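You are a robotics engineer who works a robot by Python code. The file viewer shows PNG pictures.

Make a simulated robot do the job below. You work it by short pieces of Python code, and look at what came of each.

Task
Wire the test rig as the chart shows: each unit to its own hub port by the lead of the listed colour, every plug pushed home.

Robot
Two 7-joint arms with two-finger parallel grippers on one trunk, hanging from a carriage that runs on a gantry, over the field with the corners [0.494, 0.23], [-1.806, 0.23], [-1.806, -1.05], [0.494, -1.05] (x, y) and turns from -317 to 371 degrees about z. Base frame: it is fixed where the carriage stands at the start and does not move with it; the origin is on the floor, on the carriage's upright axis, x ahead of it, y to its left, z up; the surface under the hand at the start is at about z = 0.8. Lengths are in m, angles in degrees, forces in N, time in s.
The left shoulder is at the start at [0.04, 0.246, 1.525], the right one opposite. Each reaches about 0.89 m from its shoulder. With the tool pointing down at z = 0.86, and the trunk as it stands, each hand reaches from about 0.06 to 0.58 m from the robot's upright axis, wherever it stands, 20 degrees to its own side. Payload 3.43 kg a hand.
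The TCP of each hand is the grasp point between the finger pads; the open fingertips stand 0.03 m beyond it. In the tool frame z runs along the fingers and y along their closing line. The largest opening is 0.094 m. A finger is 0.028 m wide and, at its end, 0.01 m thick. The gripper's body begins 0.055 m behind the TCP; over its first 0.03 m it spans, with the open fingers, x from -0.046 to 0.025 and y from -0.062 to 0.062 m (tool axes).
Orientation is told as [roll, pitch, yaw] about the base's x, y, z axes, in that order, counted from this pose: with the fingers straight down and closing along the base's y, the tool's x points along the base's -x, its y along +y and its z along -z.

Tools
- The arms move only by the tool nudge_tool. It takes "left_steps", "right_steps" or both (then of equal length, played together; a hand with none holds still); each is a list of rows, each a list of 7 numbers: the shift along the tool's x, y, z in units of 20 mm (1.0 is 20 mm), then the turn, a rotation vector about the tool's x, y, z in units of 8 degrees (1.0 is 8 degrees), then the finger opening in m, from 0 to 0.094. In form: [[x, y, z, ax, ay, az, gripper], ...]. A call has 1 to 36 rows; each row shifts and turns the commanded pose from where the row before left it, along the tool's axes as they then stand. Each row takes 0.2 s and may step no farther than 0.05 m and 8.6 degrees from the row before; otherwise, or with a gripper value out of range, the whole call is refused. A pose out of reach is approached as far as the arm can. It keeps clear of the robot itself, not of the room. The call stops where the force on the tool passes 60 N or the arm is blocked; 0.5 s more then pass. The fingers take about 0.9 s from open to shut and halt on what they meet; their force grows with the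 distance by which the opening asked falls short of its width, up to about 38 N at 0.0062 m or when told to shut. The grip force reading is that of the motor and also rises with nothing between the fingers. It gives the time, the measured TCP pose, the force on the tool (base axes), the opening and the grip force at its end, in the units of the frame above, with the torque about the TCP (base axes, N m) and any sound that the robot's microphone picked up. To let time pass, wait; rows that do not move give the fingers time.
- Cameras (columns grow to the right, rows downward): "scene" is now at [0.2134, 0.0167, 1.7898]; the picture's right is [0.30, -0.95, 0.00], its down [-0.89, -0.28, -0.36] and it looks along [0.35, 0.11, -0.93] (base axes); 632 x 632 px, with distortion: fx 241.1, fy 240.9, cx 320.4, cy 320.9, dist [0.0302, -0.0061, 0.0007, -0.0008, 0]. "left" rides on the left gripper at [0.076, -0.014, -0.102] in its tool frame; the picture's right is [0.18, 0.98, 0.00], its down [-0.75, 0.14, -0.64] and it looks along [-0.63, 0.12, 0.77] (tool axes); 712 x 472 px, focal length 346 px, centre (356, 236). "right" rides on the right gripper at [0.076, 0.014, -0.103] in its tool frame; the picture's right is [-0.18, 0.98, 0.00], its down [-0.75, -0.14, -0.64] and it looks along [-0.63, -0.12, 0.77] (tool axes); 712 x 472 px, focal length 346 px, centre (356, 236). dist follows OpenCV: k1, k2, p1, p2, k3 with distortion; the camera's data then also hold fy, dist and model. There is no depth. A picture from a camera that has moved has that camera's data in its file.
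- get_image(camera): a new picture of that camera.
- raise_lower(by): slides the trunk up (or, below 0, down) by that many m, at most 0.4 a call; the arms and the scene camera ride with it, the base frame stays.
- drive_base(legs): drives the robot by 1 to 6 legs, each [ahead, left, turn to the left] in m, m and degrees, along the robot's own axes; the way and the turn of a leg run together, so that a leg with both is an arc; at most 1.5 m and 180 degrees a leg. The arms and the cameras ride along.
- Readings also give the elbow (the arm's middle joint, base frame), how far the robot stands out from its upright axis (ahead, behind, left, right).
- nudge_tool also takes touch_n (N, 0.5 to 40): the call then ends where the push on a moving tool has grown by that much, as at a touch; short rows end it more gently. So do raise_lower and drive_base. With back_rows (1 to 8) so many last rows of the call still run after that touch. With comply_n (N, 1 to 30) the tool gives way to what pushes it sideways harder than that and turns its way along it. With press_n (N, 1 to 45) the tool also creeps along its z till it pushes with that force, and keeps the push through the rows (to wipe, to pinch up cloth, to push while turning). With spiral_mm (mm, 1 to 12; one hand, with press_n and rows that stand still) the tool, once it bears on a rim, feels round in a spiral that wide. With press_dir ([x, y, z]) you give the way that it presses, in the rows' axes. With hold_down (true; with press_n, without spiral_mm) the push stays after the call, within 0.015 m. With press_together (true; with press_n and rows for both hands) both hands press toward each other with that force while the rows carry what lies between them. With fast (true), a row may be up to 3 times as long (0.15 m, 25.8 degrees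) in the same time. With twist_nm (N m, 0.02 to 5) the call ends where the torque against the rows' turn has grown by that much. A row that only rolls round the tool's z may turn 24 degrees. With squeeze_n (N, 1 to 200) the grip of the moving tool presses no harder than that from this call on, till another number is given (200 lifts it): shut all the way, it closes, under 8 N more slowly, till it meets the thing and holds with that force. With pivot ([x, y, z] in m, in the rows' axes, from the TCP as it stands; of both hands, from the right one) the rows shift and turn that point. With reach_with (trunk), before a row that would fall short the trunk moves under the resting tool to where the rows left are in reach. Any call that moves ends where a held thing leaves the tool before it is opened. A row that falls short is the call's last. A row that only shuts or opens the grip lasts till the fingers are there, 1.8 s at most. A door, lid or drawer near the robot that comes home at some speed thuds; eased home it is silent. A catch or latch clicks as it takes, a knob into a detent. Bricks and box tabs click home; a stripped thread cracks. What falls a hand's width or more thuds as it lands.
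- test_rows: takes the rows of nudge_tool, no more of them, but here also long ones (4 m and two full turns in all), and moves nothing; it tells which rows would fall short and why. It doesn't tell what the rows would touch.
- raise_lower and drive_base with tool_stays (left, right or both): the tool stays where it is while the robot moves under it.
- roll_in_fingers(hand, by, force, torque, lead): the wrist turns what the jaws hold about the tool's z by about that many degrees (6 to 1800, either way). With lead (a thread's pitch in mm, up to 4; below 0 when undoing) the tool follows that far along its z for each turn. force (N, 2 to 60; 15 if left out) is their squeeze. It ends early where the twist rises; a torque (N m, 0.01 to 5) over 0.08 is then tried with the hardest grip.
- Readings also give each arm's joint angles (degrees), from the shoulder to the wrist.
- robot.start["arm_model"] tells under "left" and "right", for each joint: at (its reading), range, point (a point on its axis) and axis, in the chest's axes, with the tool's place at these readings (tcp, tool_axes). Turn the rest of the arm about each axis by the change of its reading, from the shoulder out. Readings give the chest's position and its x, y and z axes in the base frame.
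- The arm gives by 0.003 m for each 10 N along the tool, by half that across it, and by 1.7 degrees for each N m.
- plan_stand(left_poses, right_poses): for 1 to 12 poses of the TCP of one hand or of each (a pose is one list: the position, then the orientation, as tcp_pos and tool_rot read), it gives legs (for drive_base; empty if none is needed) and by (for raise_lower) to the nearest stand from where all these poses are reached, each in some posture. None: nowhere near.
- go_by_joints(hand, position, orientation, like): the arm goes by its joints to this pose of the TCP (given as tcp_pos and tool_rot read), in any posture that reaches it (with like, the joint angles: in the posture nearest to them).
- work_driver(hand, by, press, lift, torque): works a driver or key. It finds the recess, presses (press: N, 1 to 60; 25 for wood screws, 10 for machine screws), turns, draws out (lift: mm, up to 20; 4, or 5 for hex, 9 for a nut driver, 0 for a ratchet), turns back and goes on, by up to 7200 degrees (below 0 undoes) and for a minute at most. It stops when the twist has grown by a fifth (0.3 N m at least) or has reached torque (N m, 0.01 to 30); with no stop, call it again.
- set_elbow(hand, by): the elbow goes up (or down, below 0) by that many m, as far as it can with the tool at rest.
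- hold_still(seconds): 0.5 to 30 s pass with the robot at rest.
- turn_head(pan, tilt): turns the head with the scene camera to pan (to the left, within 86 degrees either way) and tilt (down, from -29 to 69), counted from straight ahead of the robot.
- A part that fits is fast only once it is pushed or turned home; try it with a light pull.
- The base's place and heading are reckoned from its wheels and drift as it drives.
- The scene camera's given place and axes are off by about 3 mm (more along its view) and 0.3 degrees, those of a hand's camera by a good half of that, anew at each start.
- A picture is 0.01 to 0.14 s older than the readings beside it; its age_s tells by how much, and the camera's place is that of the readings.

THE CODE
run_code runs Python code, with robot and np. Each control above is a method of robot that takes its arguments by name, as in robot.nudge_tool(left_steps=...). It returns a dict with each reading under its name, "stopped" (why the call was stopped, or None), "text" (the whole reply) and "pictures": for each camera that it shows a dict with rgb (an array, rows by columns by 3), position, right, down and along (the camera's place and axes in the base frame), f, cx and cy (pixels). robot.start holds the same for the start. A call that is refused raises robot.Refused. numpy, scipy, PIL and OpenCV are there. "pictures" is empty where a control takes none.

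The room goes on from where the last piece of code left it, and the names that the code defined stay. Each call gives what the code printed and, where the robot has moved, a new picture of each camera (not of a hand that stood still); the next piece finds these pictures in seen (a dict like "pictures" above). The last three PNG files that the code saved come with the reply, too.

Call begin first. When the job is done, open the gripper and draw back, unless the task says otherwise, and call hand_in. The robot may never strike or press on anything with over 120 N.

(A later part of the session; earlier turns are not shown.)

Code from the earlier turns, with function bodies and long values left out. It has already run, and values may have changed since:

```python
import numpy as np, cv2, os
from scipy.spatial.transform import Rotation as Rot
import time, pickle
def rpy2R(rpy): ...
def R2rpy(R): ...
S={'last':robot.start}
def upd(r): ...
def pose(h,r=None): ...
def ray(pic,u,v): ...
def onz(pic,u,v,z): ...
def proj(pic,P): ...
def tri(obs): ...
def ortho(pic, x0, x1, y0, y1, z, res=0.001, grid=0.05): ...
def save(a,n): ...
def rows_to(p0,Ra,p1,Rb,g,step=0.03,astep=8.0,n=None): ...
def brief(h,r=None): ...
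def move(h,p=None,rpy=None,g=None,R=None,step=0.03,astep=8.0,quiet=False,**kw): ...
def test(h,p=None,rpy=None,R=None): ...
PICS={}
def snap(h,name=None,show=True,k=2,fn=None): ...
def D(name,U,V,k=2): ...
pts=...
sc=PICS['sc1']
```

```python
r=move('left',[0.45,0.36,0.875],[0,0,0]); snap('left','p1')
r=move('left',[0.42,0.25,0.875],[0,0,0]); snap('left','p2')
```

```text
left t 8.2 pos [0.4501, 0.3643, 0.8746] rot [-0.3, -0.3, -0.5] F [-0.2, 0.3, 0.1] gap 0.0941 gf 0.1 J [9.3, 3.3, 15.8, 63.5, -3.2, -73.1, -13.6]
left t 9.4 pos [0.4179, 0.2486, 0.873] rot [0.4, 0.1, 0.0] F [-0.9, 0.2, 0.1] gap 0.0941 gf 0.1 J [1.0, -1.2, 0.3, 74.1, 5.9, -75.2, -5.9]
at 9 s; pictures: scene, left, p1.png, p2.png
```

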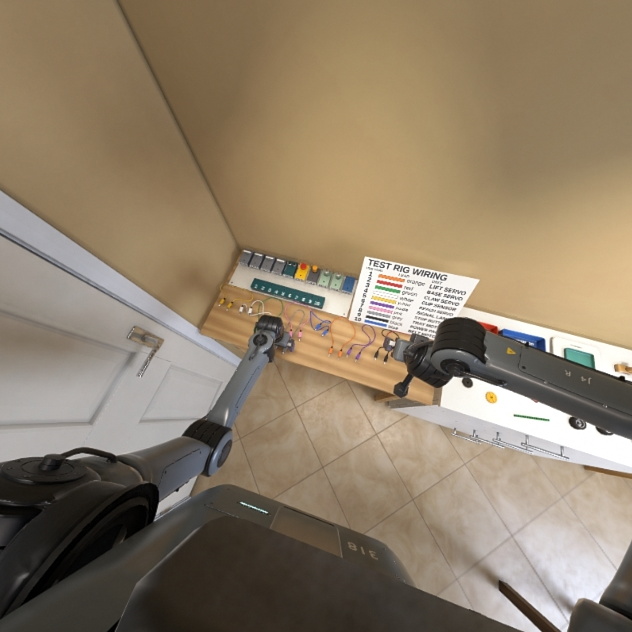

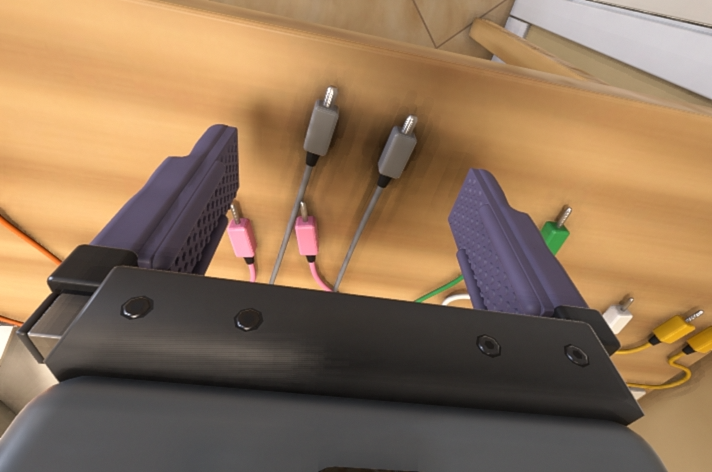

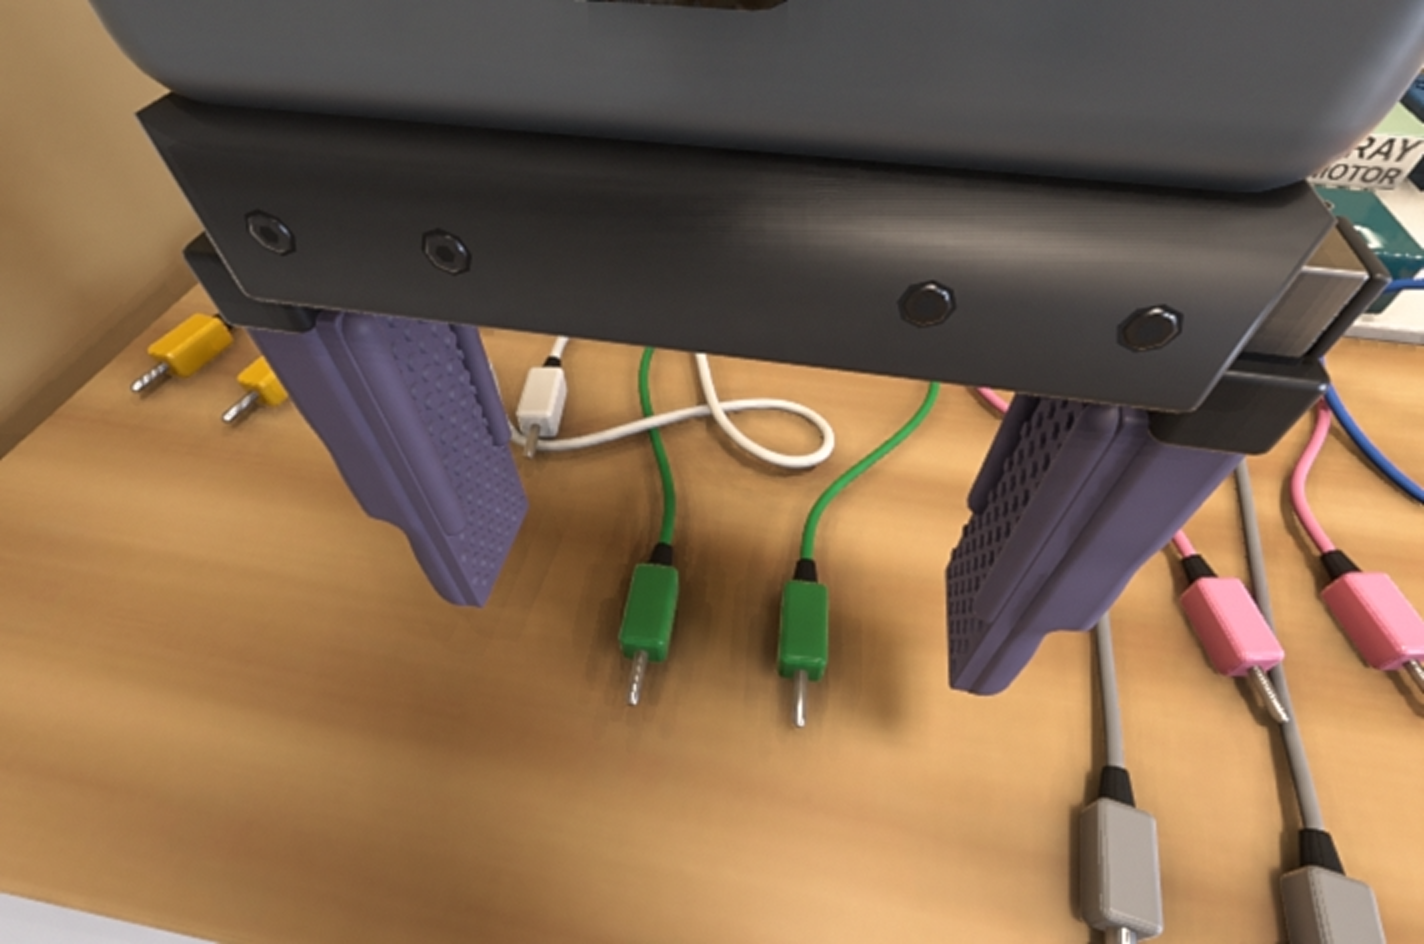

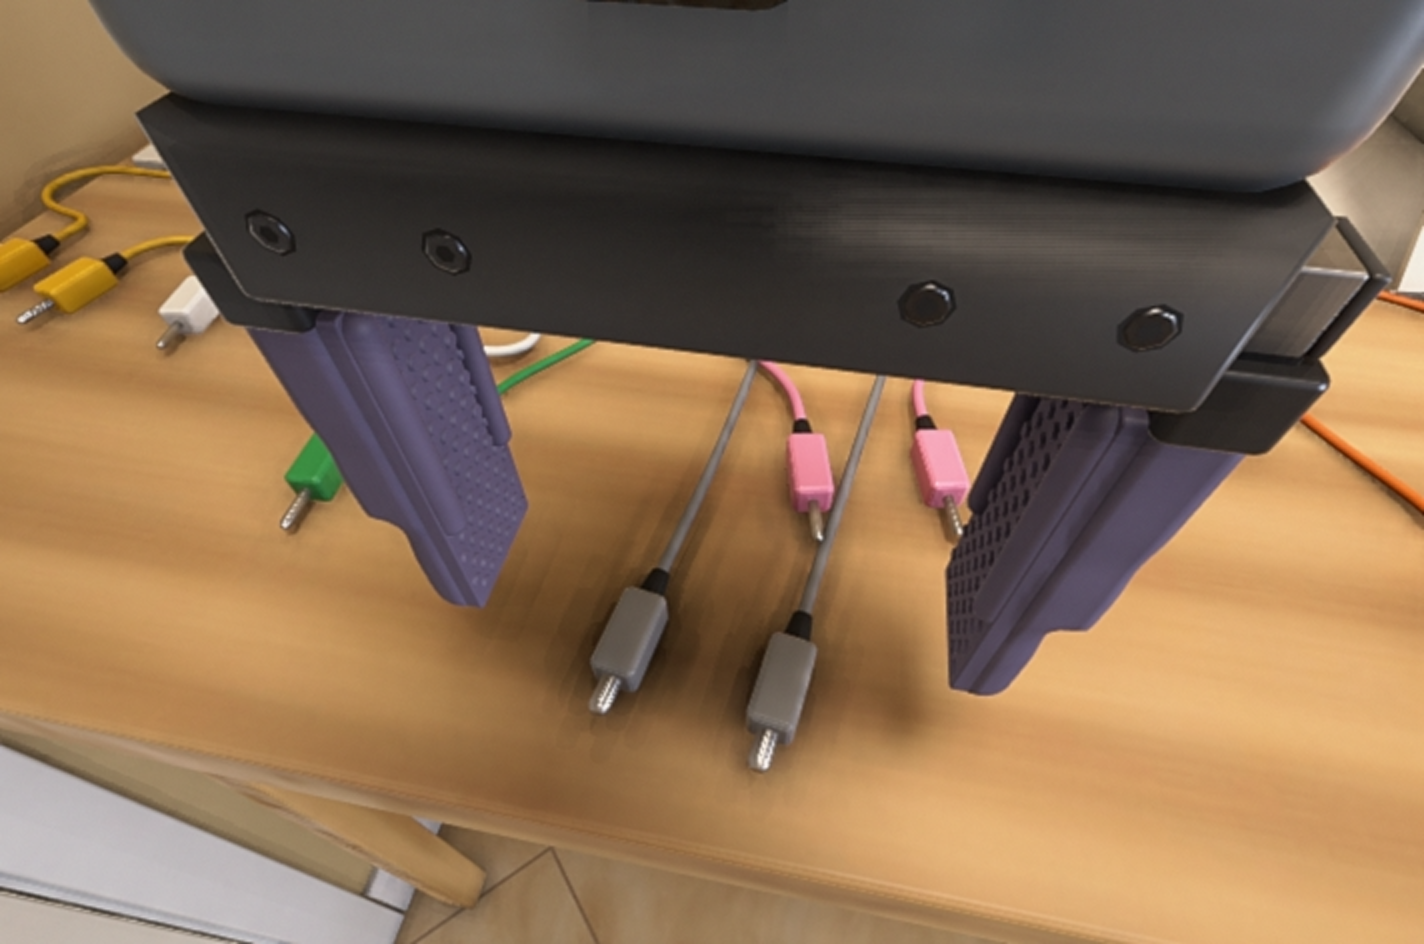

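```python
for k,v in {'g1tip':[('p1',632,702),('p2',285,526)],'pink1tip':[('p1',1284,718),('p2',819,538)],'y2tip':[('p1',226,418),('p2',20,319)],'grey1boot':[('p1',1113,768),('p2',661,571)]}.items():
    P,e=tri([D(*o) for o in v]); print(k,np.round(P,4),e)
for nm,U,V,z in [('tip',799,724,.8065),('pinbase',802,674,.8065),('bootend',807,561,.8065),('topFL',779,666,.813),('topFR',824,669,.813),('topBL',784,580,.813),('topBR',828,583,.813)]:
    print(nm,np.round(onz(*D('p1',U,V),z),4))
from scipy.optimize import least_squares
AM=robot.start['arm_model']
def fk(h,q,full=False):
    m=AM[h];R=np.eye(3);t=np.zeros(3);P=[]
    for i in range(7):
        p=np.array(m['point'][i]);a=np.array(m['axis'][i]);a=a/np.linalg.norm(a)
        P.append(R@p+t)
        Ri=Rot.from_rotvec(a*np.radians(q[i]-m['at'][i])).as_matrix()
        t=R@(p-Ri@p)+t;R=R@Ri
    tcp=R@np.array(m['tcp'])+t;Rt=R@np.array(m['tool_axes']).T
    return (tcp,Rt,np.array(P)) if full else (tcp,Rt)
r=S['last']
for h in ('left','right'):
    t,R=fk(h,r[h+'_joint angles']);print(t+r['chest position'],R2rpy(R),r[h+'_tcp_pos'],r[h+'_tool_rot'])
def ik(h,p,R,chest,head=0,q0=None,w=0.002):
    Rc=Rot.from_euler('z',head,degrees=True).as_matrix()
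    pl=Rc.T@(np.array(p)-chest);Rl=Rc.T@R
    rg=np.array(AM[h]['range']);mid=rg.mean(1);hw=(rg[:,1]-rg[:,0])/2
    if q0 is None:q0=np.array([20,10,10,70,0,-60,0.])
    def f(q):
        t,Rt=fk(h,q)
        return np.r_[(t-pl)*10,Rot.from_matrix(Rl.T@Rt).as_rotvec()*3,w*((q-mid)/hw)**3*5]
    s=least_squares(f,np.clip(q0,rg[:,0]+.1,rg[:,1]-.1),bounds=(rg[:,0],rg[:,1]),max_nfev=60)
    t,Rt,P=fk(h,s.x,True)
    return s.x,np.linalg.norm(s.fun[:6]),P@Rc.T+chest
for ch in ([0.2,0.0,1.525],[0.3,0.0,1.525],[0.4,0.0,1.55]):
    print('chest',ch)
    for nm,tip,rpy in [('pick55',[0.46,0.3,0.81],[0,55,0]),('pick45',[0.46,0.3,0.81],[0,45,0]),('pick55b',[0.46,0.05,0.81],[0,55,0]),('base',[0.755,0.555,0.85],[0,-35,20]),('h1',[0.665,0.45,0.85],[0,-35,0]),('pow',[0.755,0.055,0.85],[0,-35,0])]:
        R=rpy2R(rpy);q,e,P=ik('left',np.array(tip)-0.025*R[:,2],R,np.array(ch))
        print(nm,np.round(q),round(e,3),np.round(P[3],2))
```

```text
g1tip [0.4348 0.3808 0.8089] [array([-0.1,  0.2]), array([ 0.2, -0.1])]
pink1tip [0.4579 0.2256 0.8104] [array([ 0.1, -0.3]), array([-0.1,  0.3])]
y2tip [0.5048 0.5373 0.8097] [array([-0.3,  0.6]), array([ 0.4, -0.4])]
grey1boot [0.4392 0.2679 0.8096] [array([-0.1,  0.4]), array([ 0.1, -0.3])]
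tip [0.4375 0.3399 0.8065]
pinbase [0.4504 0.3403 0.8065]
bootend [0.4848 0.3421 0.8065]
topFL [0.4485 0.3466 0.813 ]
topFR [0.4497 0.3355 0.813 ]
topBL [0.4733 0.348  0.813 ]
topBR [0.4744 0.3362 0.813 ]
[0.41732156 0.24661414 0.87361063] [0.3042191  0.18038465 0.07256994] [0.4179, 0.2486, 0.873] [0.4, 0.1, 0.0]
[ 0.44087484 -0.15943102  1.16091649] [ -0.09421645 -24.88783027   0.31506094] [0.4411, -0.1578, 1.1614] [0.0, -25.1, 0.2]
chest [0.2, 0.0, 1.525]
pick55 [ 28.   4.   0.  10.  -0. -93.  -4.] 0.096 [0.43 0.27 1.24]
pick45 [ 18.   7.   7.  30. -40. -94.  30.] 0.0 [0.37 0.29 1.22]
pick55b [ 28. -15.  -2.  10.  -0. -91.  15.] 0.303 [0.42 0.16 1.25]
base [ 23.  20.  18.  29. -12. -21.   7.] 0.0 [0.39 0.37 1.25]
h1 [ -2.  10.  25.  65. -27. -30.  -1.] 0.0 [0.26 0.32 1.19]
pow [ 23.   4. -58.  49.  10. -39.  51.] 0.0 [0.39 0.24 1.22]
chest [0.3, 0.0, 1.525]
pick55 [   9.    6.   13.   33.  -51. -102.   39.] 0.0 [0.42 0.29 1.2 ]
pick45 [  -7.    4.   -1.   63.   16. -102.  -18.] 0.0 [0.33 0.27 1.19]
pick55b [ 14. -13.  -3.  24. -28. -94.  41.] 0.0 [0.45 0.17 1.21]
base [ -1.  20.  19.  58. -17. -26.  19.] 0.0 [0.36 0.37 1.21]
h1 [-15.   3.  36.  78. -33. -30.  -4.] 0.0 [0.28 0.28 1.19]
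pow [  9.  10. -58.  69.  24. -44.  40.] 0.0 [0.41 0.28 1.19]
chest [0.4, 0.0, 1.55]
pick55 [ -7.   3.  -5.  48.  40. -98. -38.] 0.0 [0.43 0.26 1.21]
pick45 [-17.   2.  -1.  65.  34. -94. -34.] 0.0 [0.37 0.26 1.22]
pick55b [  4. -10.  -9.  27. -43. -86.  57.] 0.0 [0.5  0.18 1.22]
base [-12.  14.  31.  65. -21. -22.  12.] 0.0 [0.4  0.34 1.23]
h1 [-24.   0.  41.  78. -38. -22.  -8.] 0.0 [0.32 0.27 1.23]
pow [ -2.  12. -62.  73.  36. -39.  35.] 0.0 [0.45 0.29 1.21]
at 9 s; pictures: none, as the robot has not moved
```

```python
t0=time.time()
for ch in ([0.18,0.05,1.45],[0.25,0.05,1.48]):
    print('chest',ch)
    for nm,tip,rpy in [('pick-y',[0.5,0.36,0.81],[0,58,90]),('pick-y2',[0.52,0.1,0.81],[0,58,90]),('pick-y60',[0.48,0.3,0.81],[0,58,60]),('pick+y',[0.5,0.45,0.81],[0,58,-90]),('pick+y2',[0.5,0.25,0.81],[0,58,-90]),
                       ('down90',[0.5,0.36,0.81],[0,0,90]),('down0',[0.52,0.54,0.81],[0,0,0]),('down0',[0.52,0.1,0.81],[0,0,0]),
                       ('base',[0.755,0.555,0.85],[0,-32,20]),('base70',[0.755,0.555,0.85],[0,-32,70]),('belt70',[0.755,0.166,0.85],[0,-32,70]),('h1',[0.665,0.45,0.85],[0,-32,0]),('h10',[0.665,0.16,0.85],[0,-32,0]),('pow',[0.755,0.055,0.85],[0,-32,0])]:
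        R=rpy2R(rpy);q,e,P=ik('left',np.array(tip)-0.025*R[:,2],R,np.array(ch),q0=np.array([20,10,10,70,0,-60,-rpy[2]*0.]))
        print(nm,np.round(q),round(e,3),np.round(P[3],2))
print(time.time()-t0)
```

```text
chest [0.18, 0.05, 1.45]
pick-y [  19.   -3.   63.   52.   35. -112.   -2.] 0.0 [0.35 0.31 1.13]
pick-y2 [ 11. -16.  56.  48. -84. -73. 119.] 0.0 [0.3  0.23 1.13]
pick-y60 [  25.   12.   65.   13.  -72. -104.   85.] 0.0 [0.37 0.39 1.16]
pick+y [  15.   33.  -67.   74.  -11. -101.  -23.] 0.0 [0.31 0.46 1.17]
pick+y2 [  20.    9.  -75.   60.   -4. -111.  -23.] 0.0 [0.34 0.32 1.13]
down90 [-15.   2.  14.  95. -30. -79. 107.] 0.0 [0.16 0.31 1.12]
down0 [ -2.  12.  36.  75. -49. -76.  12.] 0.0 [0.23 0.38 1.12]
down0 [  4.   7. -34.  82. -42. -78.  75.] 0.0 [0.27 0.32 1.11]
base [ 13.  27.  -1.  59. -19. -40.  39.] 0.0 [0.32 0.45 1.16]
base70 [ 26.  20. -17.  47.  13. -61.  67.] 0.0 [0.39 0.4  1.17]
belt70 [ 39.  -7. -54.  31.   5. -77. 111.] 0.0 [0.45 0.23 1.2 ]
h1 [ -7.  17.  11.  84. -28. -43.  22.] 0.0 [0.21 0.4  1.13]
h10 [  5.  16. -44.  87.  14. -56.  34.] 0.0 [0.27 0.37 1.12]
pow [ 29.   4. -60.  59.   1. -54.  60.] 0.0 [0.4  0.29 1.16]
chest [0.25, 0.05, 1.48]
pick-y [  14.   -5.   69.   55.   28. -111.   -3.] 0.0 [0.38 0.3  1.15]
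pick-y2 [ -2.  -8.  33.  52. -82. -49. 124.] 0.001 [0.31 0.26 1.14]
pick-y60 [ 17.  12.  64.  15. -79. -99.  86.] 0.0 [0.4  0.39 1.17]
pick+y [ 11.  34. -70.  74. -18. -99.  -9.] 0.0 [0.36 0.46 1.19]
pick+y2 [  14.    9.  -77.   60.   -6. -110.  -15.] 0.0 [0.38 0.32 1.15]
down90 [-25.  -3.  14.  98. -11. -73.  87.] 0.0 [0.17 0.29 1.16]
down0 [-12.  12.  36.  78. -48. -68.  12.] 0.0 [0.25 0.38 1.15]
down0 [ -1.  14. -45.  86. -33. -73.  78.] 0.0 [0.31 0.35 1.15]
base [  1.  20.  12.  68. -17. -40.  27.] 0.0 [0.33 0.42 1.16]
base70 [ 12.  19. -11.  59.  21. -60.  59.] 0.0 [0.39 0.4  1.17]
belt70 [ 28.  -2. -60.  47.  23. -82. 100.] 0.0 [0.46 0.26 1.19]
h1 [-17.  14.  15.  88. -26. -38.  17.] 0.0 [0.22 0.39 1.16]
h10 [ -3.  18. -47.  90.  24. -51.  29.] 0.0 [0.29 0.38 1.15]
pow [ 19.   6. -61.  67.  14. -54.  50.] 0.0 [0.42 0.3  1.16]
4.538137197494507
at 9 s; pictures: none, as the robot has not moved
```

```python
move('left',[0.30,0.27,1.04],[0,0,0])
move('right',[0.38,-0.25,1.12],[0,-10,0])
r=upd(robot.go_by_joints(hand='right',position=[0.30,-0.28,1.06],orientation=[0,0,0],like=[-15,5,0,110,0,-95,0]));brief('right')
r=upd(robot.drive_base(legs=[[0.22,0.03,0]]))
r=upd(robot.raise_lower(by=-0.04))
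print(r['text'])
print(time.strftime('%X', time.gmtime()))
```

```text
left t 11.2 pos [0.2971, 0.2711, 1.0401] rot [-0.4, 0.2, 0.0] F [-0.3, -0.2, -0.1] gap 0.0941 gf 0.0 J [-22.9, 0.2, 2.4, 122.4, 8.9, -99.8, -10.9]
right t 12.5 pos [0.3805, -0.25, 1.1188] rot [0.0, -9.8, -0.1] F [0.9, 0.0, -0.5] gap 0.094 gf 0.1 J [77.7, 55.7, -104.7, 121.8, -67.2, -27.6, 152.3]
Traceback (most recent call last):
  File "code10", line 4, in <module>
    r=upd(robot.go_by_joints(hand='right',position=[0.30,-0.28,1.06],orientation=[0,0,0],like=[-15,5,0,110,0,-95,0]));brief('right')
          ~~~~~~~~~~~~~~~~~~^^^^^^^^^^^^^^^^^^^^^^^^^^^^^^^^^^^^^^^^^^^^^^^^^^^^^^^^^^^^^^^^^^^^^^^^^^^^^^^^^^^^^^^^
Refused: it found no way there; nothing moved
at 12 s; pictures: scene, right, left
```

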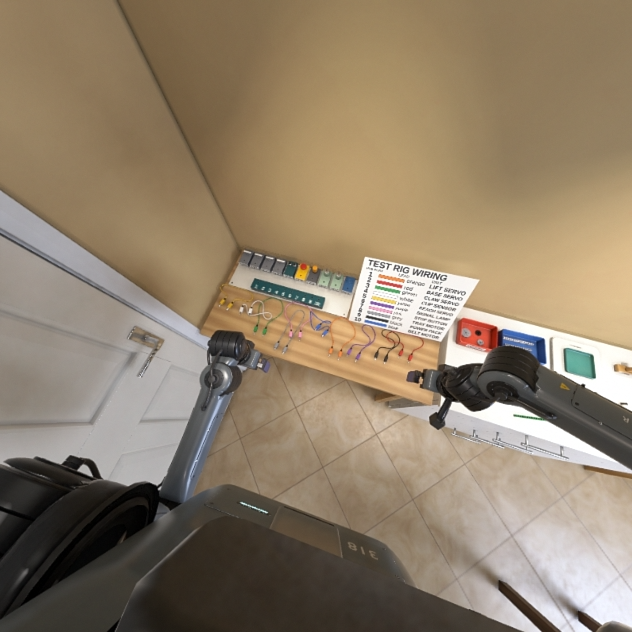

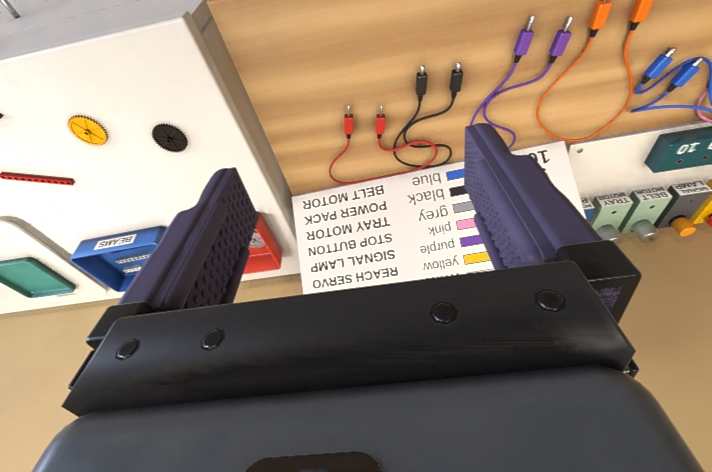

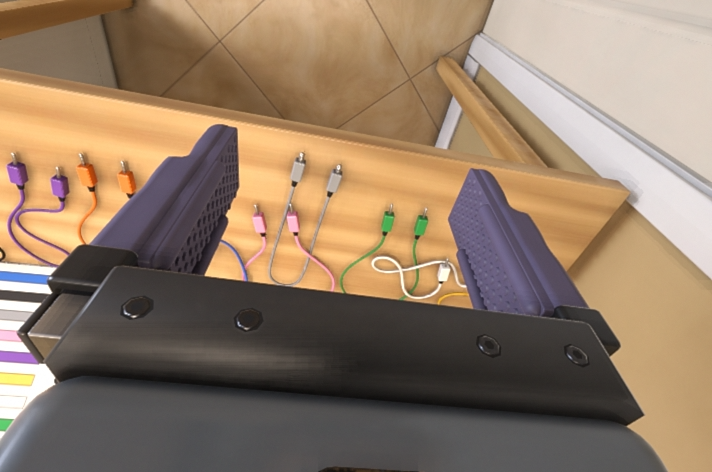

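```python
move('right',[0.38,-0.27,1.02],[0,-10,0])
r=upd(robot.set_elbow(hand='right',by=-0.3));brief('right');print(r['right_elbow'],r['text'][:300])
```

```text
right t 13.7 pos [0.3808, -0.2734, 1.0205] rot [0.0, -10.0, -0.1] F [-0.2, -0.6, 0.2] gap 0.094 gf 0.1 J [69.0, 54.5, -111.4, 109.8, -49.1, -31.4, 137.2]
right t 16.3 pos [0.3806, -0.2738, 1.0207] rot [0.0, -10.0, -0.1] F [-1.3, -0.4, 1.0] gap 0.094 gf 0.2 J [5.2, 35.9, -19.4, 104.7, -83.6, -58.2, 108.9]
[0.093, -0.437, 1.2485] time_s: 16.3
left_tcp_pos: [0.2972, 0.2709, 1.0396]
left_tool_rot: [-0.4, 0.3, 0.0]
left_wrist_force: [0.8, 1.2, 0.4]
left_moment: [0.02, -0.03, -0.01]
left_finger_gap: 0.0941
left_finger_force: 0.1
left_joint angles: [-22.8, 0.2, 2.4, 122.3, 8.8, -99.9, -10.8]
left_elbow: [-0.0617, 0.2479, 1.2016]
at 16 s; pictures: scene, right
```

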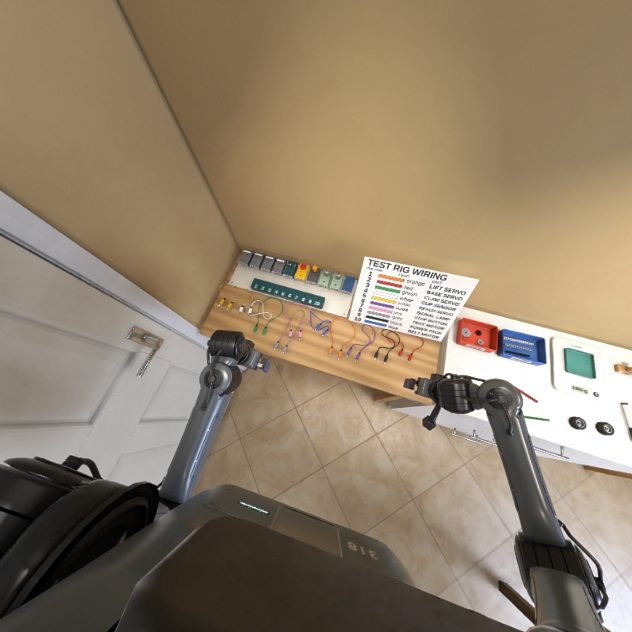

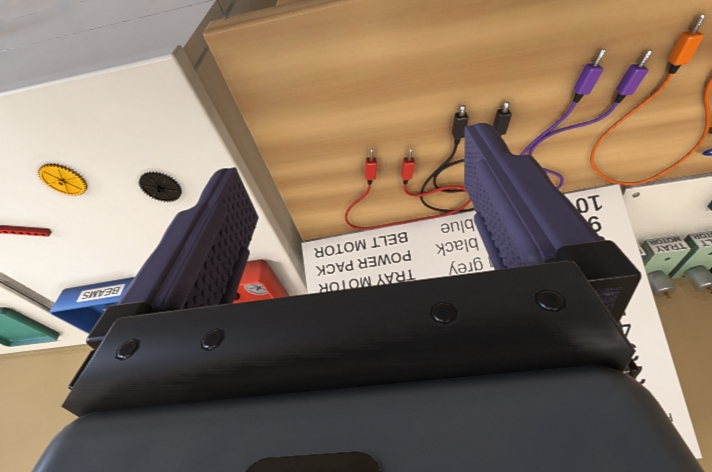

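```python
try:
    r=upd(robot.go_by_joints(hand='right',position=[0.30,-0.30,1.04],orientation=[0,0,0],like=[-20,5,0,118,0,-98,0]));brief('right')
except robot.Refused as e:
    print(e)
    move('right',[0.30,-0.33,1.04],[0,0,0])
    r=upd(robot.set_elbow(hand='right',by=-0.1));brief('right')
print(r['right_elbow'])
```

```text
right t 19.1 pos [0.3002, -0.2978, 1.0411] rot [0.0, -0.1, 0.0] F [1.1, 0.0, 0.6] gap 0.094 gf 0.0 J [-21.2, -4.6, 11.2, 121.8, -0.8, -99.9, -11.4]
[-0.0539, -0.2265, 1.1989]
at 19 s; pictures: scene, right
```

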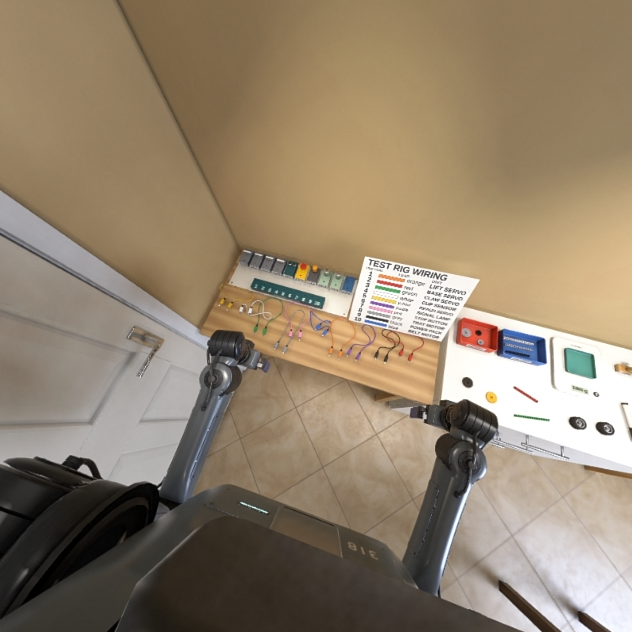

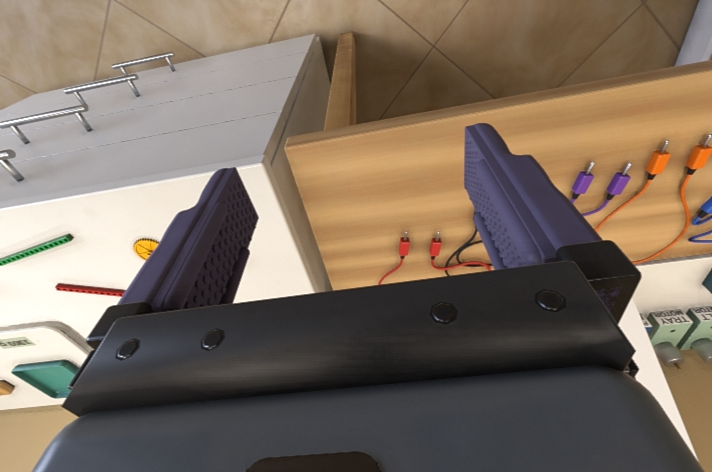

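```python
def ikm(h,p,R,chest,q0=None,head=0):
    return ik(h,p,R,chest,head,q0)
def margin(h,q):
    rg=np.array(AM[h]['range']);return np.minimum(q-rg[:,0],rg[:,1]-q).min()
for ch in ([0.22,0.03,1.50],[0.30,0.03,1.52]):
  print(ch)
  for tip in ([0.5,0.2,0.81],[0.5,0.36,0.81]):
    for psi in (-150,-120,-90,-60,0,60,90,120,150):
        q=np.array([0,5,0,80,0,-80,0.])
        for s in np.linspace(0.25,1,4):
            R=rpy2R([0,58*s,psi*s]);q,e,P=ik('left',np.array(tip)-0.025*R[:,2],R,np.array(ch),q0=q)
        print(tip[1],psi,np.round(q),round(e,3),round(margin('left',q)),np.round(P[3],2),np.round(P[4],2))
```

```text
[0.22, 0.03, 1.5]
0.2 -150 [  33.    7. -128.   66.  -43.  -95.   15.] 0.0 19 [0.43 0.29 1.21] [0.39 0.11 0.98]
0.2 -120 [  22.    6.  -98.   56.  -32. -100.    2.] 0.0 15 [0.39 0.28 1.18] [0.44 0.09 0.98]
0.2 -90 [  18.   -1.  -76.   42.  -10. -103.  -13.] 0.0 12 [0.37 0.24 1.18] [0.48 0.07 0.98]
0.2 -60 [ 26. -15. -52.  11.  -0. -96. -14.] 0.015 8 [0.42 0.16 1.22] [0.55 0.07 0.99]
0.2 0 [ 31.  -6.  -0.  10.  -0. -98.   6.] 0.132 8 [0.46 0.24 1.23] [0.62 0.21 1.  ]
0.2 60 [ 19.   1.  55.  22. -55. -94.  70.] 0.0 20 [0.39 0.31 1.19] [0.52 0.38 0.94]
0.2 90 [ 15. -11.  86.  44. -66. -96.  81.] 0.0 12 [0.35 0.24 1.17] [0.42 0.37 0.93]
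0.2 120 [  1. -13.  74.  52. -83. -55. 114.] 0.0 1 [0.27 0.23 1.16] [0.33 0.37 0.93]
0.2 150 [-29.  -5.  18.  74. -42.   3. 150.] 0.0 18 [0.12 0.25 1.19] [0.29 0.33 0.97]
0.36 -150 [  41.   15. -147.   73.  -48.  -87.   37.] 0.002 0 [0.46 0.35 1.23] [0.39 0.24 0.98]
0.36 -120 [  27.   26. -105.   69.  -39.  -93.   14.] 0.0 22 [0.4  0.4  1.21] [0.45 0.23 0.99]
0.36 -90 [ 16.  20. -69.  59. -31. -99.   1.] 0.0 16 [0.36 0.37 1.19] [0.5  0.23 0.98]
0.36 -60 [ 21.   8. -42.  33. -45. -99.  17.] 0.0 16 [0.4  0.3  1.19] [0.59 0.26 0.98]
0.36 0 [ 31.   7.   0.  10.  -0. -98.  -7.] 0.139 8 [0.46 0.32 1.23] [0.62 0.35 1.  ]
0.36 60 [ 26.  16.  52.  10.  -0. -96.  14.] 0.037 8 [0.42 0.39 1.22] [0.55 0.48 0.99]
0.36 90 [ 17.  12.  86.  24. -44. -97.  59.] 0.0 18 [0.36 0.37 1.19] [0.43 0.51 0.95]
0.36 120 [ 20.  -1. 116.  47. -52. -99.  67.] 0.0 16 [0.36 0.3  1.18] [0.36 0.46 0.94]
0.36 150 [  5.  -6. 101.  48. -83. -53. 116.] 0.001 1 [0.28 0.27 1.16] [0.27 0.43 0.93]
[0.3, 0.03, 1.52]
0.2 -150 [  24.    4. -130.   61.  -44.  -98.   21.] 0.0 17 [0.46 0.27 1.2 ] [0.4  0.11 0.98]
0.2 -120 [  16.    4. -102.   53.  -33. -102.   10.] 0.0 13 [0.43 0.27 1.19] [0.45 0.08 0.98]
0.2 -90 [  12.    0.  -79.   45.  -12. -104.   -4.] 0.0 11 [0.42 0.25 1.19] [0.5  0.07 0.98]
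0.2 -60 [  13.   -6.  -54.   33.   -6. -103.   -3.] 0.0 12 [0.43 0.22 1.2 ] [0.56 0.09 0.98]
0.2 0 [  18.   -4.    3.   23.  -25. -100.   28.] 0.0 15 [0.47 0.25 1.21] [0.63 0.24 0.97]
0.2 60 [ 10.  -0.  57.  28. -67. -92.  76.] 0.0 17 [0.42 0.3  1.19] [0.52 0.39 0.94]
0.2 90 [  9. -14.  92.  49. -64. -97.  70.] 0.0 9 [0.39 0.22 1.19] [0.43 0.36 0.94]
0.2 120 [-24.  13.   5.  62. -57.   8. 143.] 0.0 27 [0.23 0.36 1.21] [0.38 0.41 0.97]
0.2 150 [-34.  -5.  19.  69. -44.  12. 145.] 0.0 18 [0.17 0.26 1.22] [0.3  0.33 0.98]
0.36 -150 [  31.   15. -146.   68.  -49.  -93.   40.] 0.0 1 [0.49 0.35 1.22] [0.4  0.24 0.97]
0.36 -120 [  21.   24. -108.   67.  -41.  -95.   23.] 0.0 20 [0.45 0.39 1.22] [0.46 0.23 0.98]
0.36 -90 [ 10.  22. -74.  62. -29. -99.   7.] 0.0 16 [0.4  0.38 1.2 ] [0.51 0.23 0.98]
0.36 -60 [   7.   14.  -42.   50.  -33. -102.   11.] 0.0 13 [0.4  0.34 1.19] [0.58 0.26 0.98]
0.36 0 [  17.    8.    6.   25.  -21. -101.   11.] 0.0 14 [0.47 0.33 1.21] [0.63 0.37 0.98]
0.36 60 [  14.   12.   61.   24.  -27. -100.   31.] 0.0 15 [0.43 0.37 1.21] [0.53 0.5  0.97]
0.36 90 [  9.  11.  90.  24. -51. -96.  59.] 0.0 19 [0.39 0.37 1.2 ] [0.43 0.51 0.95]
0.36 120 [  15.   -1.  121.   47.  -46. -101.   55.] 0.0 14 [0.41 0.3  1.19] [0.37 0.46 0.95]
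0.36 150 [  6.  -2. 129.  38. -84. -75.  98.] 0.0 0 [0.35 0.29 1.18] [0.28 0.4  0.93]
at 19 s; pictures: none, as the robot has not moved
```

```python
sc=robot.start['pictures']['scene']
o,d=ray(sc,479,278);print('chart top right',o+d*(-0.383-o[1])/d[1])
move('right',[0.20,-0.32,1.0],[0,0,0])
move('left',[0.22,0.27,1.0],[0,0,0])
r=upd(robot.drive_base(legs=[[0.30,0.03,0]]))
r=upd(robot.turn_head(pan=15,tilt=68.9))
print(r['text'])
```

```text
chart top right [ 0.8134351  -0.383       1.04244491]
right t 20.9 pos [0.2073, -0.3198, 1.0021] rot [-0.1, -0.1, 0.0] F [0.0, -0.1, -0.8] gap 0.094 gf 0.1 J [-34.9, -11.1, 14.7, 124.8, 14.7, -88.2, -33.1]
left t 21.9 pos [0.2209, 0.2694, 1.0002] rot [0.2, 0.0, 0.0] F [-0.4, 0.0, -0.2] gap 0.0941 gf 0.0 J [-36.6, -2.4, 3.0, 124.8, 8.9, -88.1, -12.8]
STOPPED: stopped in leg 1: the robot was blocked (the scanner: something stands in the base's way); the commanded pose is now the measured one
time_s: 29.1
left_tcp_pos: [0.4023, 0.2917, 0.9997]
left_tool_rot: [0.1, 0.1, 0.3]
left_wrist_force: [-0.6, 0.0, -0.2]
left_moment: [-0.01, -0.04, -0.01]
left_finger_gap: 0.0941
left_finger_force: 0.1
left_joint angles: [-36.5, -2.4, 3.2, 124.7, 8.9, -88.2, -12.9]
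left_elbow: [0.0471, 0.2549, 1.234]
right_tcp_pos: [0.3925, -0.2988, 1.0011]
right_tool_rot: [-0.1, -0.1, 0.4]
right_wrist_force: [-0.1, 0.7, 0.0]
right_moment: [-0.04, -0.01, -0.01]
right_finger_gap: 0.094
right_finger_force: 0.0
right_joint angles: [-34.9, -10.9, 14.5, 124.8, 14.8, -88.3, -32.9]
right_elbow: [0.0548, -0.1723, 1.2293]
trunk travel left (down, up): [-0.677, 0.104]
robot x, y, heading: [0.179, 0.0197, 0.2]
stands out: [0.271, 0.203, 0.333, 0.382]
chest position: [0.1833, 0.0197, 1.5238]
chest axes: [[1.0, 0.0049, 0.0], [-0.0049, 1.0, 0.0], [0.0, 0.0, 1.0]]
head pan, tilt: [15.1, 68.8]
stops so far: 1
at 29 s; pictures: scene, right, left
```

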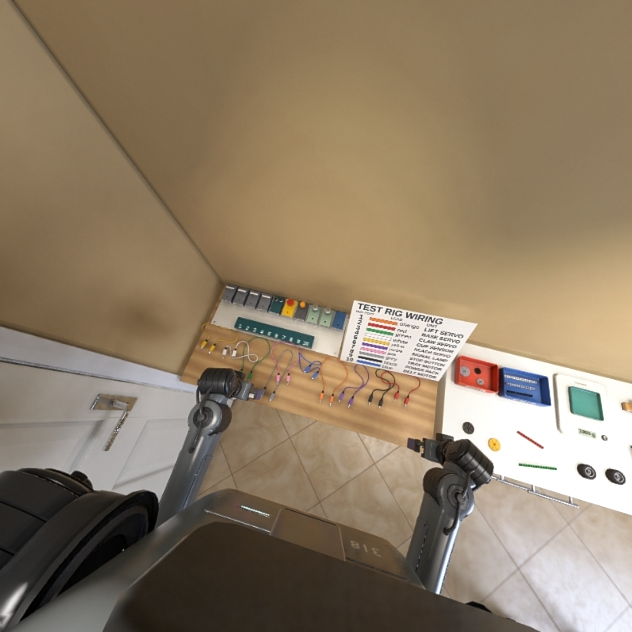

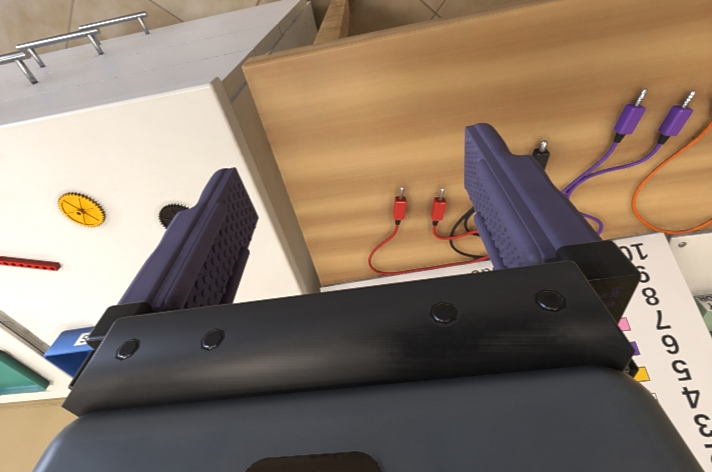

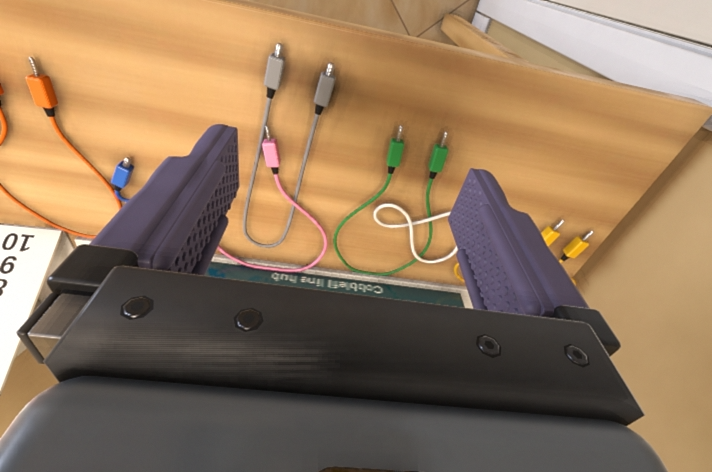

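```python
for ch in ([0.183,0.02,1.46],[0.183,0.02,1.41]):
  print(ch)
  for tip in ([0.5,0.2,0.81],[0.5,0.42,0.81]):
    for psi in (-120,-90,-60,-30,0):
        q=np.array([0,5,0,80,0,-80,0.])
        for s in np.linspace(0.25,1,4):
            R=rpy2R([0,58*s,psi*s]);q,e,P=ik('left',np.array(tip)-0.025*R[:,2],R,np.array(ch),q0=q)
        print(tip[1],psi,np.round(q),round(e,3),round(margin('left',q)),np.round(P[3],2),np.round(P[4],2))
  for nm,tip,rpy in [('down-90',[0.5,0.36,0.81],[0,0,-90]),('down0',[0.52,0.54,0.81],[0,0,0]),('down0',[0.52,0.1,0.81],[0,0,0]),
                       ('base',[0.755,0.555,0.85],[0,-32,20]),('base70',[0.755,0.555,0.85],[0,-32,70]),('belt50',[0.755,0.166,0.85],[0,-32,50]),('h1',[0.665,0.45,0.85],[0,-32,0]),('h10',[0.665,0.16,0.85],[0,-32,0]),('pow',[0.755,0.055,0.85],[0,-32,0])]:
        R=rpy2R(rpy);q,e,P=ik('left',np.array(tip)-0.025*R[:,2],R,np.array(ch))
        print(nm,np.round(q),round(e,3),np.round(P[3],2))
```

```text
[0.183, 0.02, 1.46]
0.2 -120 [  25.   13.  -95.   68.  -25. -105.  -10.] 0.0 10 [0.36 0.31 1.15] [0.43 0.1  0.98]
0.2 -90 [  20.    5.  -75.   54.   -5. -110.  -22.] 0.0 5 [0.35 0.26 1.14] [0.47 0.08 0.97]
0.2 -60 [  23.   -5.  -51.   34.   -2. -109.  -16.] 0.0 6 [0.37 0.21 1.16] [0.54 0.08 0.97]
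0.2 -30 [  34.  -11.  -25.   10.   -0. -103.   -7.] 0.045 8 [0.43 0.19 1.2 ] [0.6  0.13 0.98]
0.2 0 [  35.   -5.    0.   10.   -0. -103.    5.] 0.054 8 [0.44 0.23 1.2 ] [0.62 0.21 0.98]
0.42 -120 [  34.   37. -107.   79.  -39.  -90.   11.] 0.0 25 [0.38 0.45 1.22] [0.44 0.29 0.99]
0.42 -90 [ 16.  32. -66.  71. -18. -99. -17.] 0.0 16 [0.32 0.42 1.17] [0.48 0.29 0.98]
0.42 -60 [  15.   20.  -45.   55.    1. -105.  -30.] 0.0 10 [0.33 0.36 1.15] [0.53 0.29 0.97]
0.42 -30 [  27.   12.  -20.   27.  -15. -104.  -10.] 0.0 11 [0.4  0.32 1.17] [0.6  0.34 0.98]
0.42 0 [  35.   12.   -1.   10.   -0. -102.  -12.] 0.168 8 [0.44 0.34 1.21] [0.62 0.4  0.99]
down-90 [-13.  12.  13.  89. -52. -72. -49.] 0.0 [0.18 0.34 1.13]
down0 [ -1.  16.  36.  69. -48. -72.  10.] 0.0 [0.24 0.38 1.14]
down0 [  1.   9. -31.  84. -39. -77.  70.] 0.0 [0.26 0.3  1.12]
base [ 16.  17.  19.  53. -14. -41.  12.] 0.0 [0.34 0.38 1.16]
base70 [ 28.  20. -13.  40.  13. -55.  63.] 0.0 [0.4  0.37 1.19]
belt50 [ 30.   4. -55.  52.  18. -72.  83.] 0.0 [0.41 0.26 1.17]
h1 [ -5.  14.  19.  80. -31. -42.  15.] 0.0 [0.22 0.36 1.13]
h10 [  1.  16. -37.  87.  11. -53.  31.] 0.0 [0.26 0.34 1.13]
pow [ 25.   6. -54.  61.   4. -52.  51.] 0.0 [0.38 0.27 1.16]
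[0.183, 0.02, 1.41]
0.2 -120 [  27.   19.  -95.   82.  -15. -113.  -20.] 0.0 2 [0.37 0.35 1.11] [0.42 0.11 0.97]
0.2 -90 [  21.   10.  -76.   66.    0. -115.  -27.] 0.189 0 [0.35 0.29 1.1 ] [0.47 0.08 0.95]
0.2 -60 [  23.   -3.  -52.   42.    0. -115.  -19.] 0.281 0 [0.37 0.22 1.11] [0.55 0.08 0.94]
0.2 -30 [  34.  -14.  -45.    9.   56. -115.  -59.] 0.0 0 [0.42 0.16 1.16] [0.59 0.08 0.94]
0.2 0 [  37.   -9.  -20.    9.   55. -115.  -45.] 0.0 0 [0.45 0.2  1.16] [0.63 0.15 0.95]
0.42 -120 [ 32.  45. -99.  92. -37. -96.   3.] 0.0 19 [0.36 0.49 1.19] [0.44 0.3  0.99]
0.42 -90 [  14.   38.  -66.   85.   -4. -106.  -30.] 0.0 9 [0.3  0.45 1.14] [0.46 0.29 0.97]
0.42 -60 [  11.   26.  -43.   70.    1. -114.  -32.] 0.0 1 [0.31 0.39 1.11] [0.53 0.29 0.96]
0.42 -30 [  19.   15.  -21.   47.    0. -115.  -25.] 0.14 0 [0.36 0.35 1.11] [0.59 0.34 0.95]
0.42 0 [  32.   12.  -15.   20.   37. -115.  -46.] 0.0 0 [0.43 0.33 1.14] [0.63 0.37 0.95]
down-90 [-13.  -4.  26. 101. -44. -87. -72.] 0.0 [0.17 0.26 1.07]
down0 [  2.   6.  47.  81. -44. -86.  -3.] 0.0 [0.25 0.33 1.08]
down0 [ -7.   4. -25.  96. -22. -88.  47.] 0.0 [0.21 0.28 1.07]
base [ 12.  25.  11.  64. -24. -46.  32.] 0.0 [0.32 0.41 1.12]
base70 [ 23.  21.  -9.  55.  18. -65.  55.] 0.0 [0.38 0.38 1.13]
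belt50 [ 29.   7. -55.  63.  27. -80.  73.] 0.0 [0.4  0.28 1.12]
h1 [ -5.  12.  24.  89. -39. -50.  19.] 0.0 [0.22 0.35 1.08]
h10 [  1.  19. -37.  97.  10. -61.  33.] 0.0 [0.26 0.36 1.08]
pow [ 22.   7. -50.  72.   5. -61.  45.] 0.0 [0.37 0.29 1.1 ]
at 29 s; pictures: none, as the robot has not moved
```

```python
r=upd(robot.raise_lower(by=-0.04))
def perr(h,p,R):
    p0,Ra=pose(h); return np.array(p)-p0, np.degrees(Rot.from_matrix(R@Ra.T).as_rotvec())
def goto(h,p=None,rpy=None,R=None,g=None,tol=0.0004,atol=0.25,it=3,step=0.03,quiet=False,**kw):
    p0,Ra=pose(h)
    p=p0 if p is None else np.array(p,float)
    R=R if R is not None else (Ra if rpy is None else rpy2R(rpy))
    r=move(h,p,R=R,g=g,step=step,quiet=True,**kw)
    for i in range(it):
        if r['stopped']: break
        e,a=perr(h,p,R)
        if np.linalg.norm(e)<tol and np.linalg.norm(a)<atol: break
        if np.linalg.norm(e)>0.015 or np.linalg.norm(a)>4: print('far off',e,a); break
        r=move(h,p,R=R,quiet=True,**kw)
    e,a=perr(h,p,R)
    if not quiet: print('err mm',np.round(e*1000,1),np.round(a,1),end=' ');brief(h)
    return r
views=[([0.62,0.30,0.95],[0,-10,0]),([0.62,0.45,0.95],[0,-10,10]),([0.66,0.42,0.93],[0,-25,30]),([0.66,0.28,0.95],[0,-20,55]),([0.70,0.33,0.96],[0,10,0]),([0.66,0.17,0.94],[0,-5,0]),([0.68,0.22,0.95],[0,-5,-35]),([0.60,0.30,0.92],[0,-32,0])]
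for i,(p,o) in enumerate(views):
    goto('left',p,o,it=2)
    robot.hold_still(seconds=0.5)
    upd(robot.hold_still(seconds=0.5))
    snap('left','c%d'%i,show=False)
ims=[PICS['c%d'%i]['rgb'][::-1,::-1] for i in range(8)]
save(np.vstack([np.hstack(ims[i:i+2]) for i in range(0,8,2)]),'a.png')
```

```text
err mm [-0.9 -1.2  0.6] [ 0.4 -0.4 -0.1] left t 33.4 pos [0.6209, 0.3012, 0.9494] rot [-0.4, -9.6, 0.2] F [0.3, 0.6, -0.3] gap 0.0941 gf 0.0 J [-3.8, -2.6, 5.8, 97.7, 6.7, -83.9, -12.8]
err mm [1.2 1.6 0. ] [ 0.   0.3 -0.2] left t 36.8 pos [0.6188, 0.4484, 0.95] rot [-0.1, -10.3, 10.2] F [-0.4, -0.1, -0.4] gap 0.0941 gf 0.0 J [3.3, -2.4, 28.7, 91.2, 1.5, -83.3, -20.6]
err mm [0.6 0.1 0.4] [-0.3  0.1 -0.5] left t 40.0 pos [0.6594, 0.4199, 0.9296] rot [0.2, -25.2, 30.4] F [0.6, -0.4, -0.3] gap 0.0941 gf 0.1 J [0.7, -3.3, 16.3, 87.9, 19.3, -61.4, -6.1]
err mm [-2.  0.  1.] [ 0.1 -0.3 -0.2] left t 43.6 pos [0.662, 0.28, 0.949] rot [0.2, -19.8, 55.1] F [1.1, 0.4, 0.6] gap 0.0941 gf 0.1 J [9.6, -1.5, -17.7, 80.2, 71.2, -71.6, 1.4]
err mm [-0.3 -0.6 -0.1] [-0.   0.1 -0.1] left t 47.4 pos [0.7003, 0.3306, 0.9601] rot [0.0, 9.9, 0.1] F [-0.2, -0.4, -0.6] gap 0.0941 gf 0.0 J [23.5, 4.0, -2.9, 64.4, 33.0, -99.1, -32.5]
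err mm [ 0.1  1.5 -0.4] [-0.1  0.3  0.1] left t 51.2 pos [0.6599, 0.1685, 0.9404] rot [0.1, -5.3, -0.1] F [-0.1, 0.5, 0.7] gap 0.0941 gf 0.0 J [9.1, -5.5, -17.9, 80.4, 45.2, -84.2, -27.0]
err mm [-0.2 -0.9 -0.2] [-0.   0.1 -0. ] left t 54.7 pos [0.6802, 0.2209, 0.9502] rot [0.1, -5.1, -35.0] F [0.1, -0.5, 0.3] gap 0.0941 gf 0.0 J [9.5, -4.2, -5.7, 82.6, 22.0, -87.9, -51.1]
err mm [ 1.   0.3 -0.5] [-0.1  0.   0.2] left t 59.5 pos [0.599, 0.2997, 0.9205] rot [0.1, -32.0, -0.3] F [0.7, 0.6, -0.1] gap 0.0941 gf 0.1 J [-17.3, -7.1, 11.8, 101.6, -7.1, -51.9, -7.9]
at 60 s; pictures: scene, right, left, a.png
```

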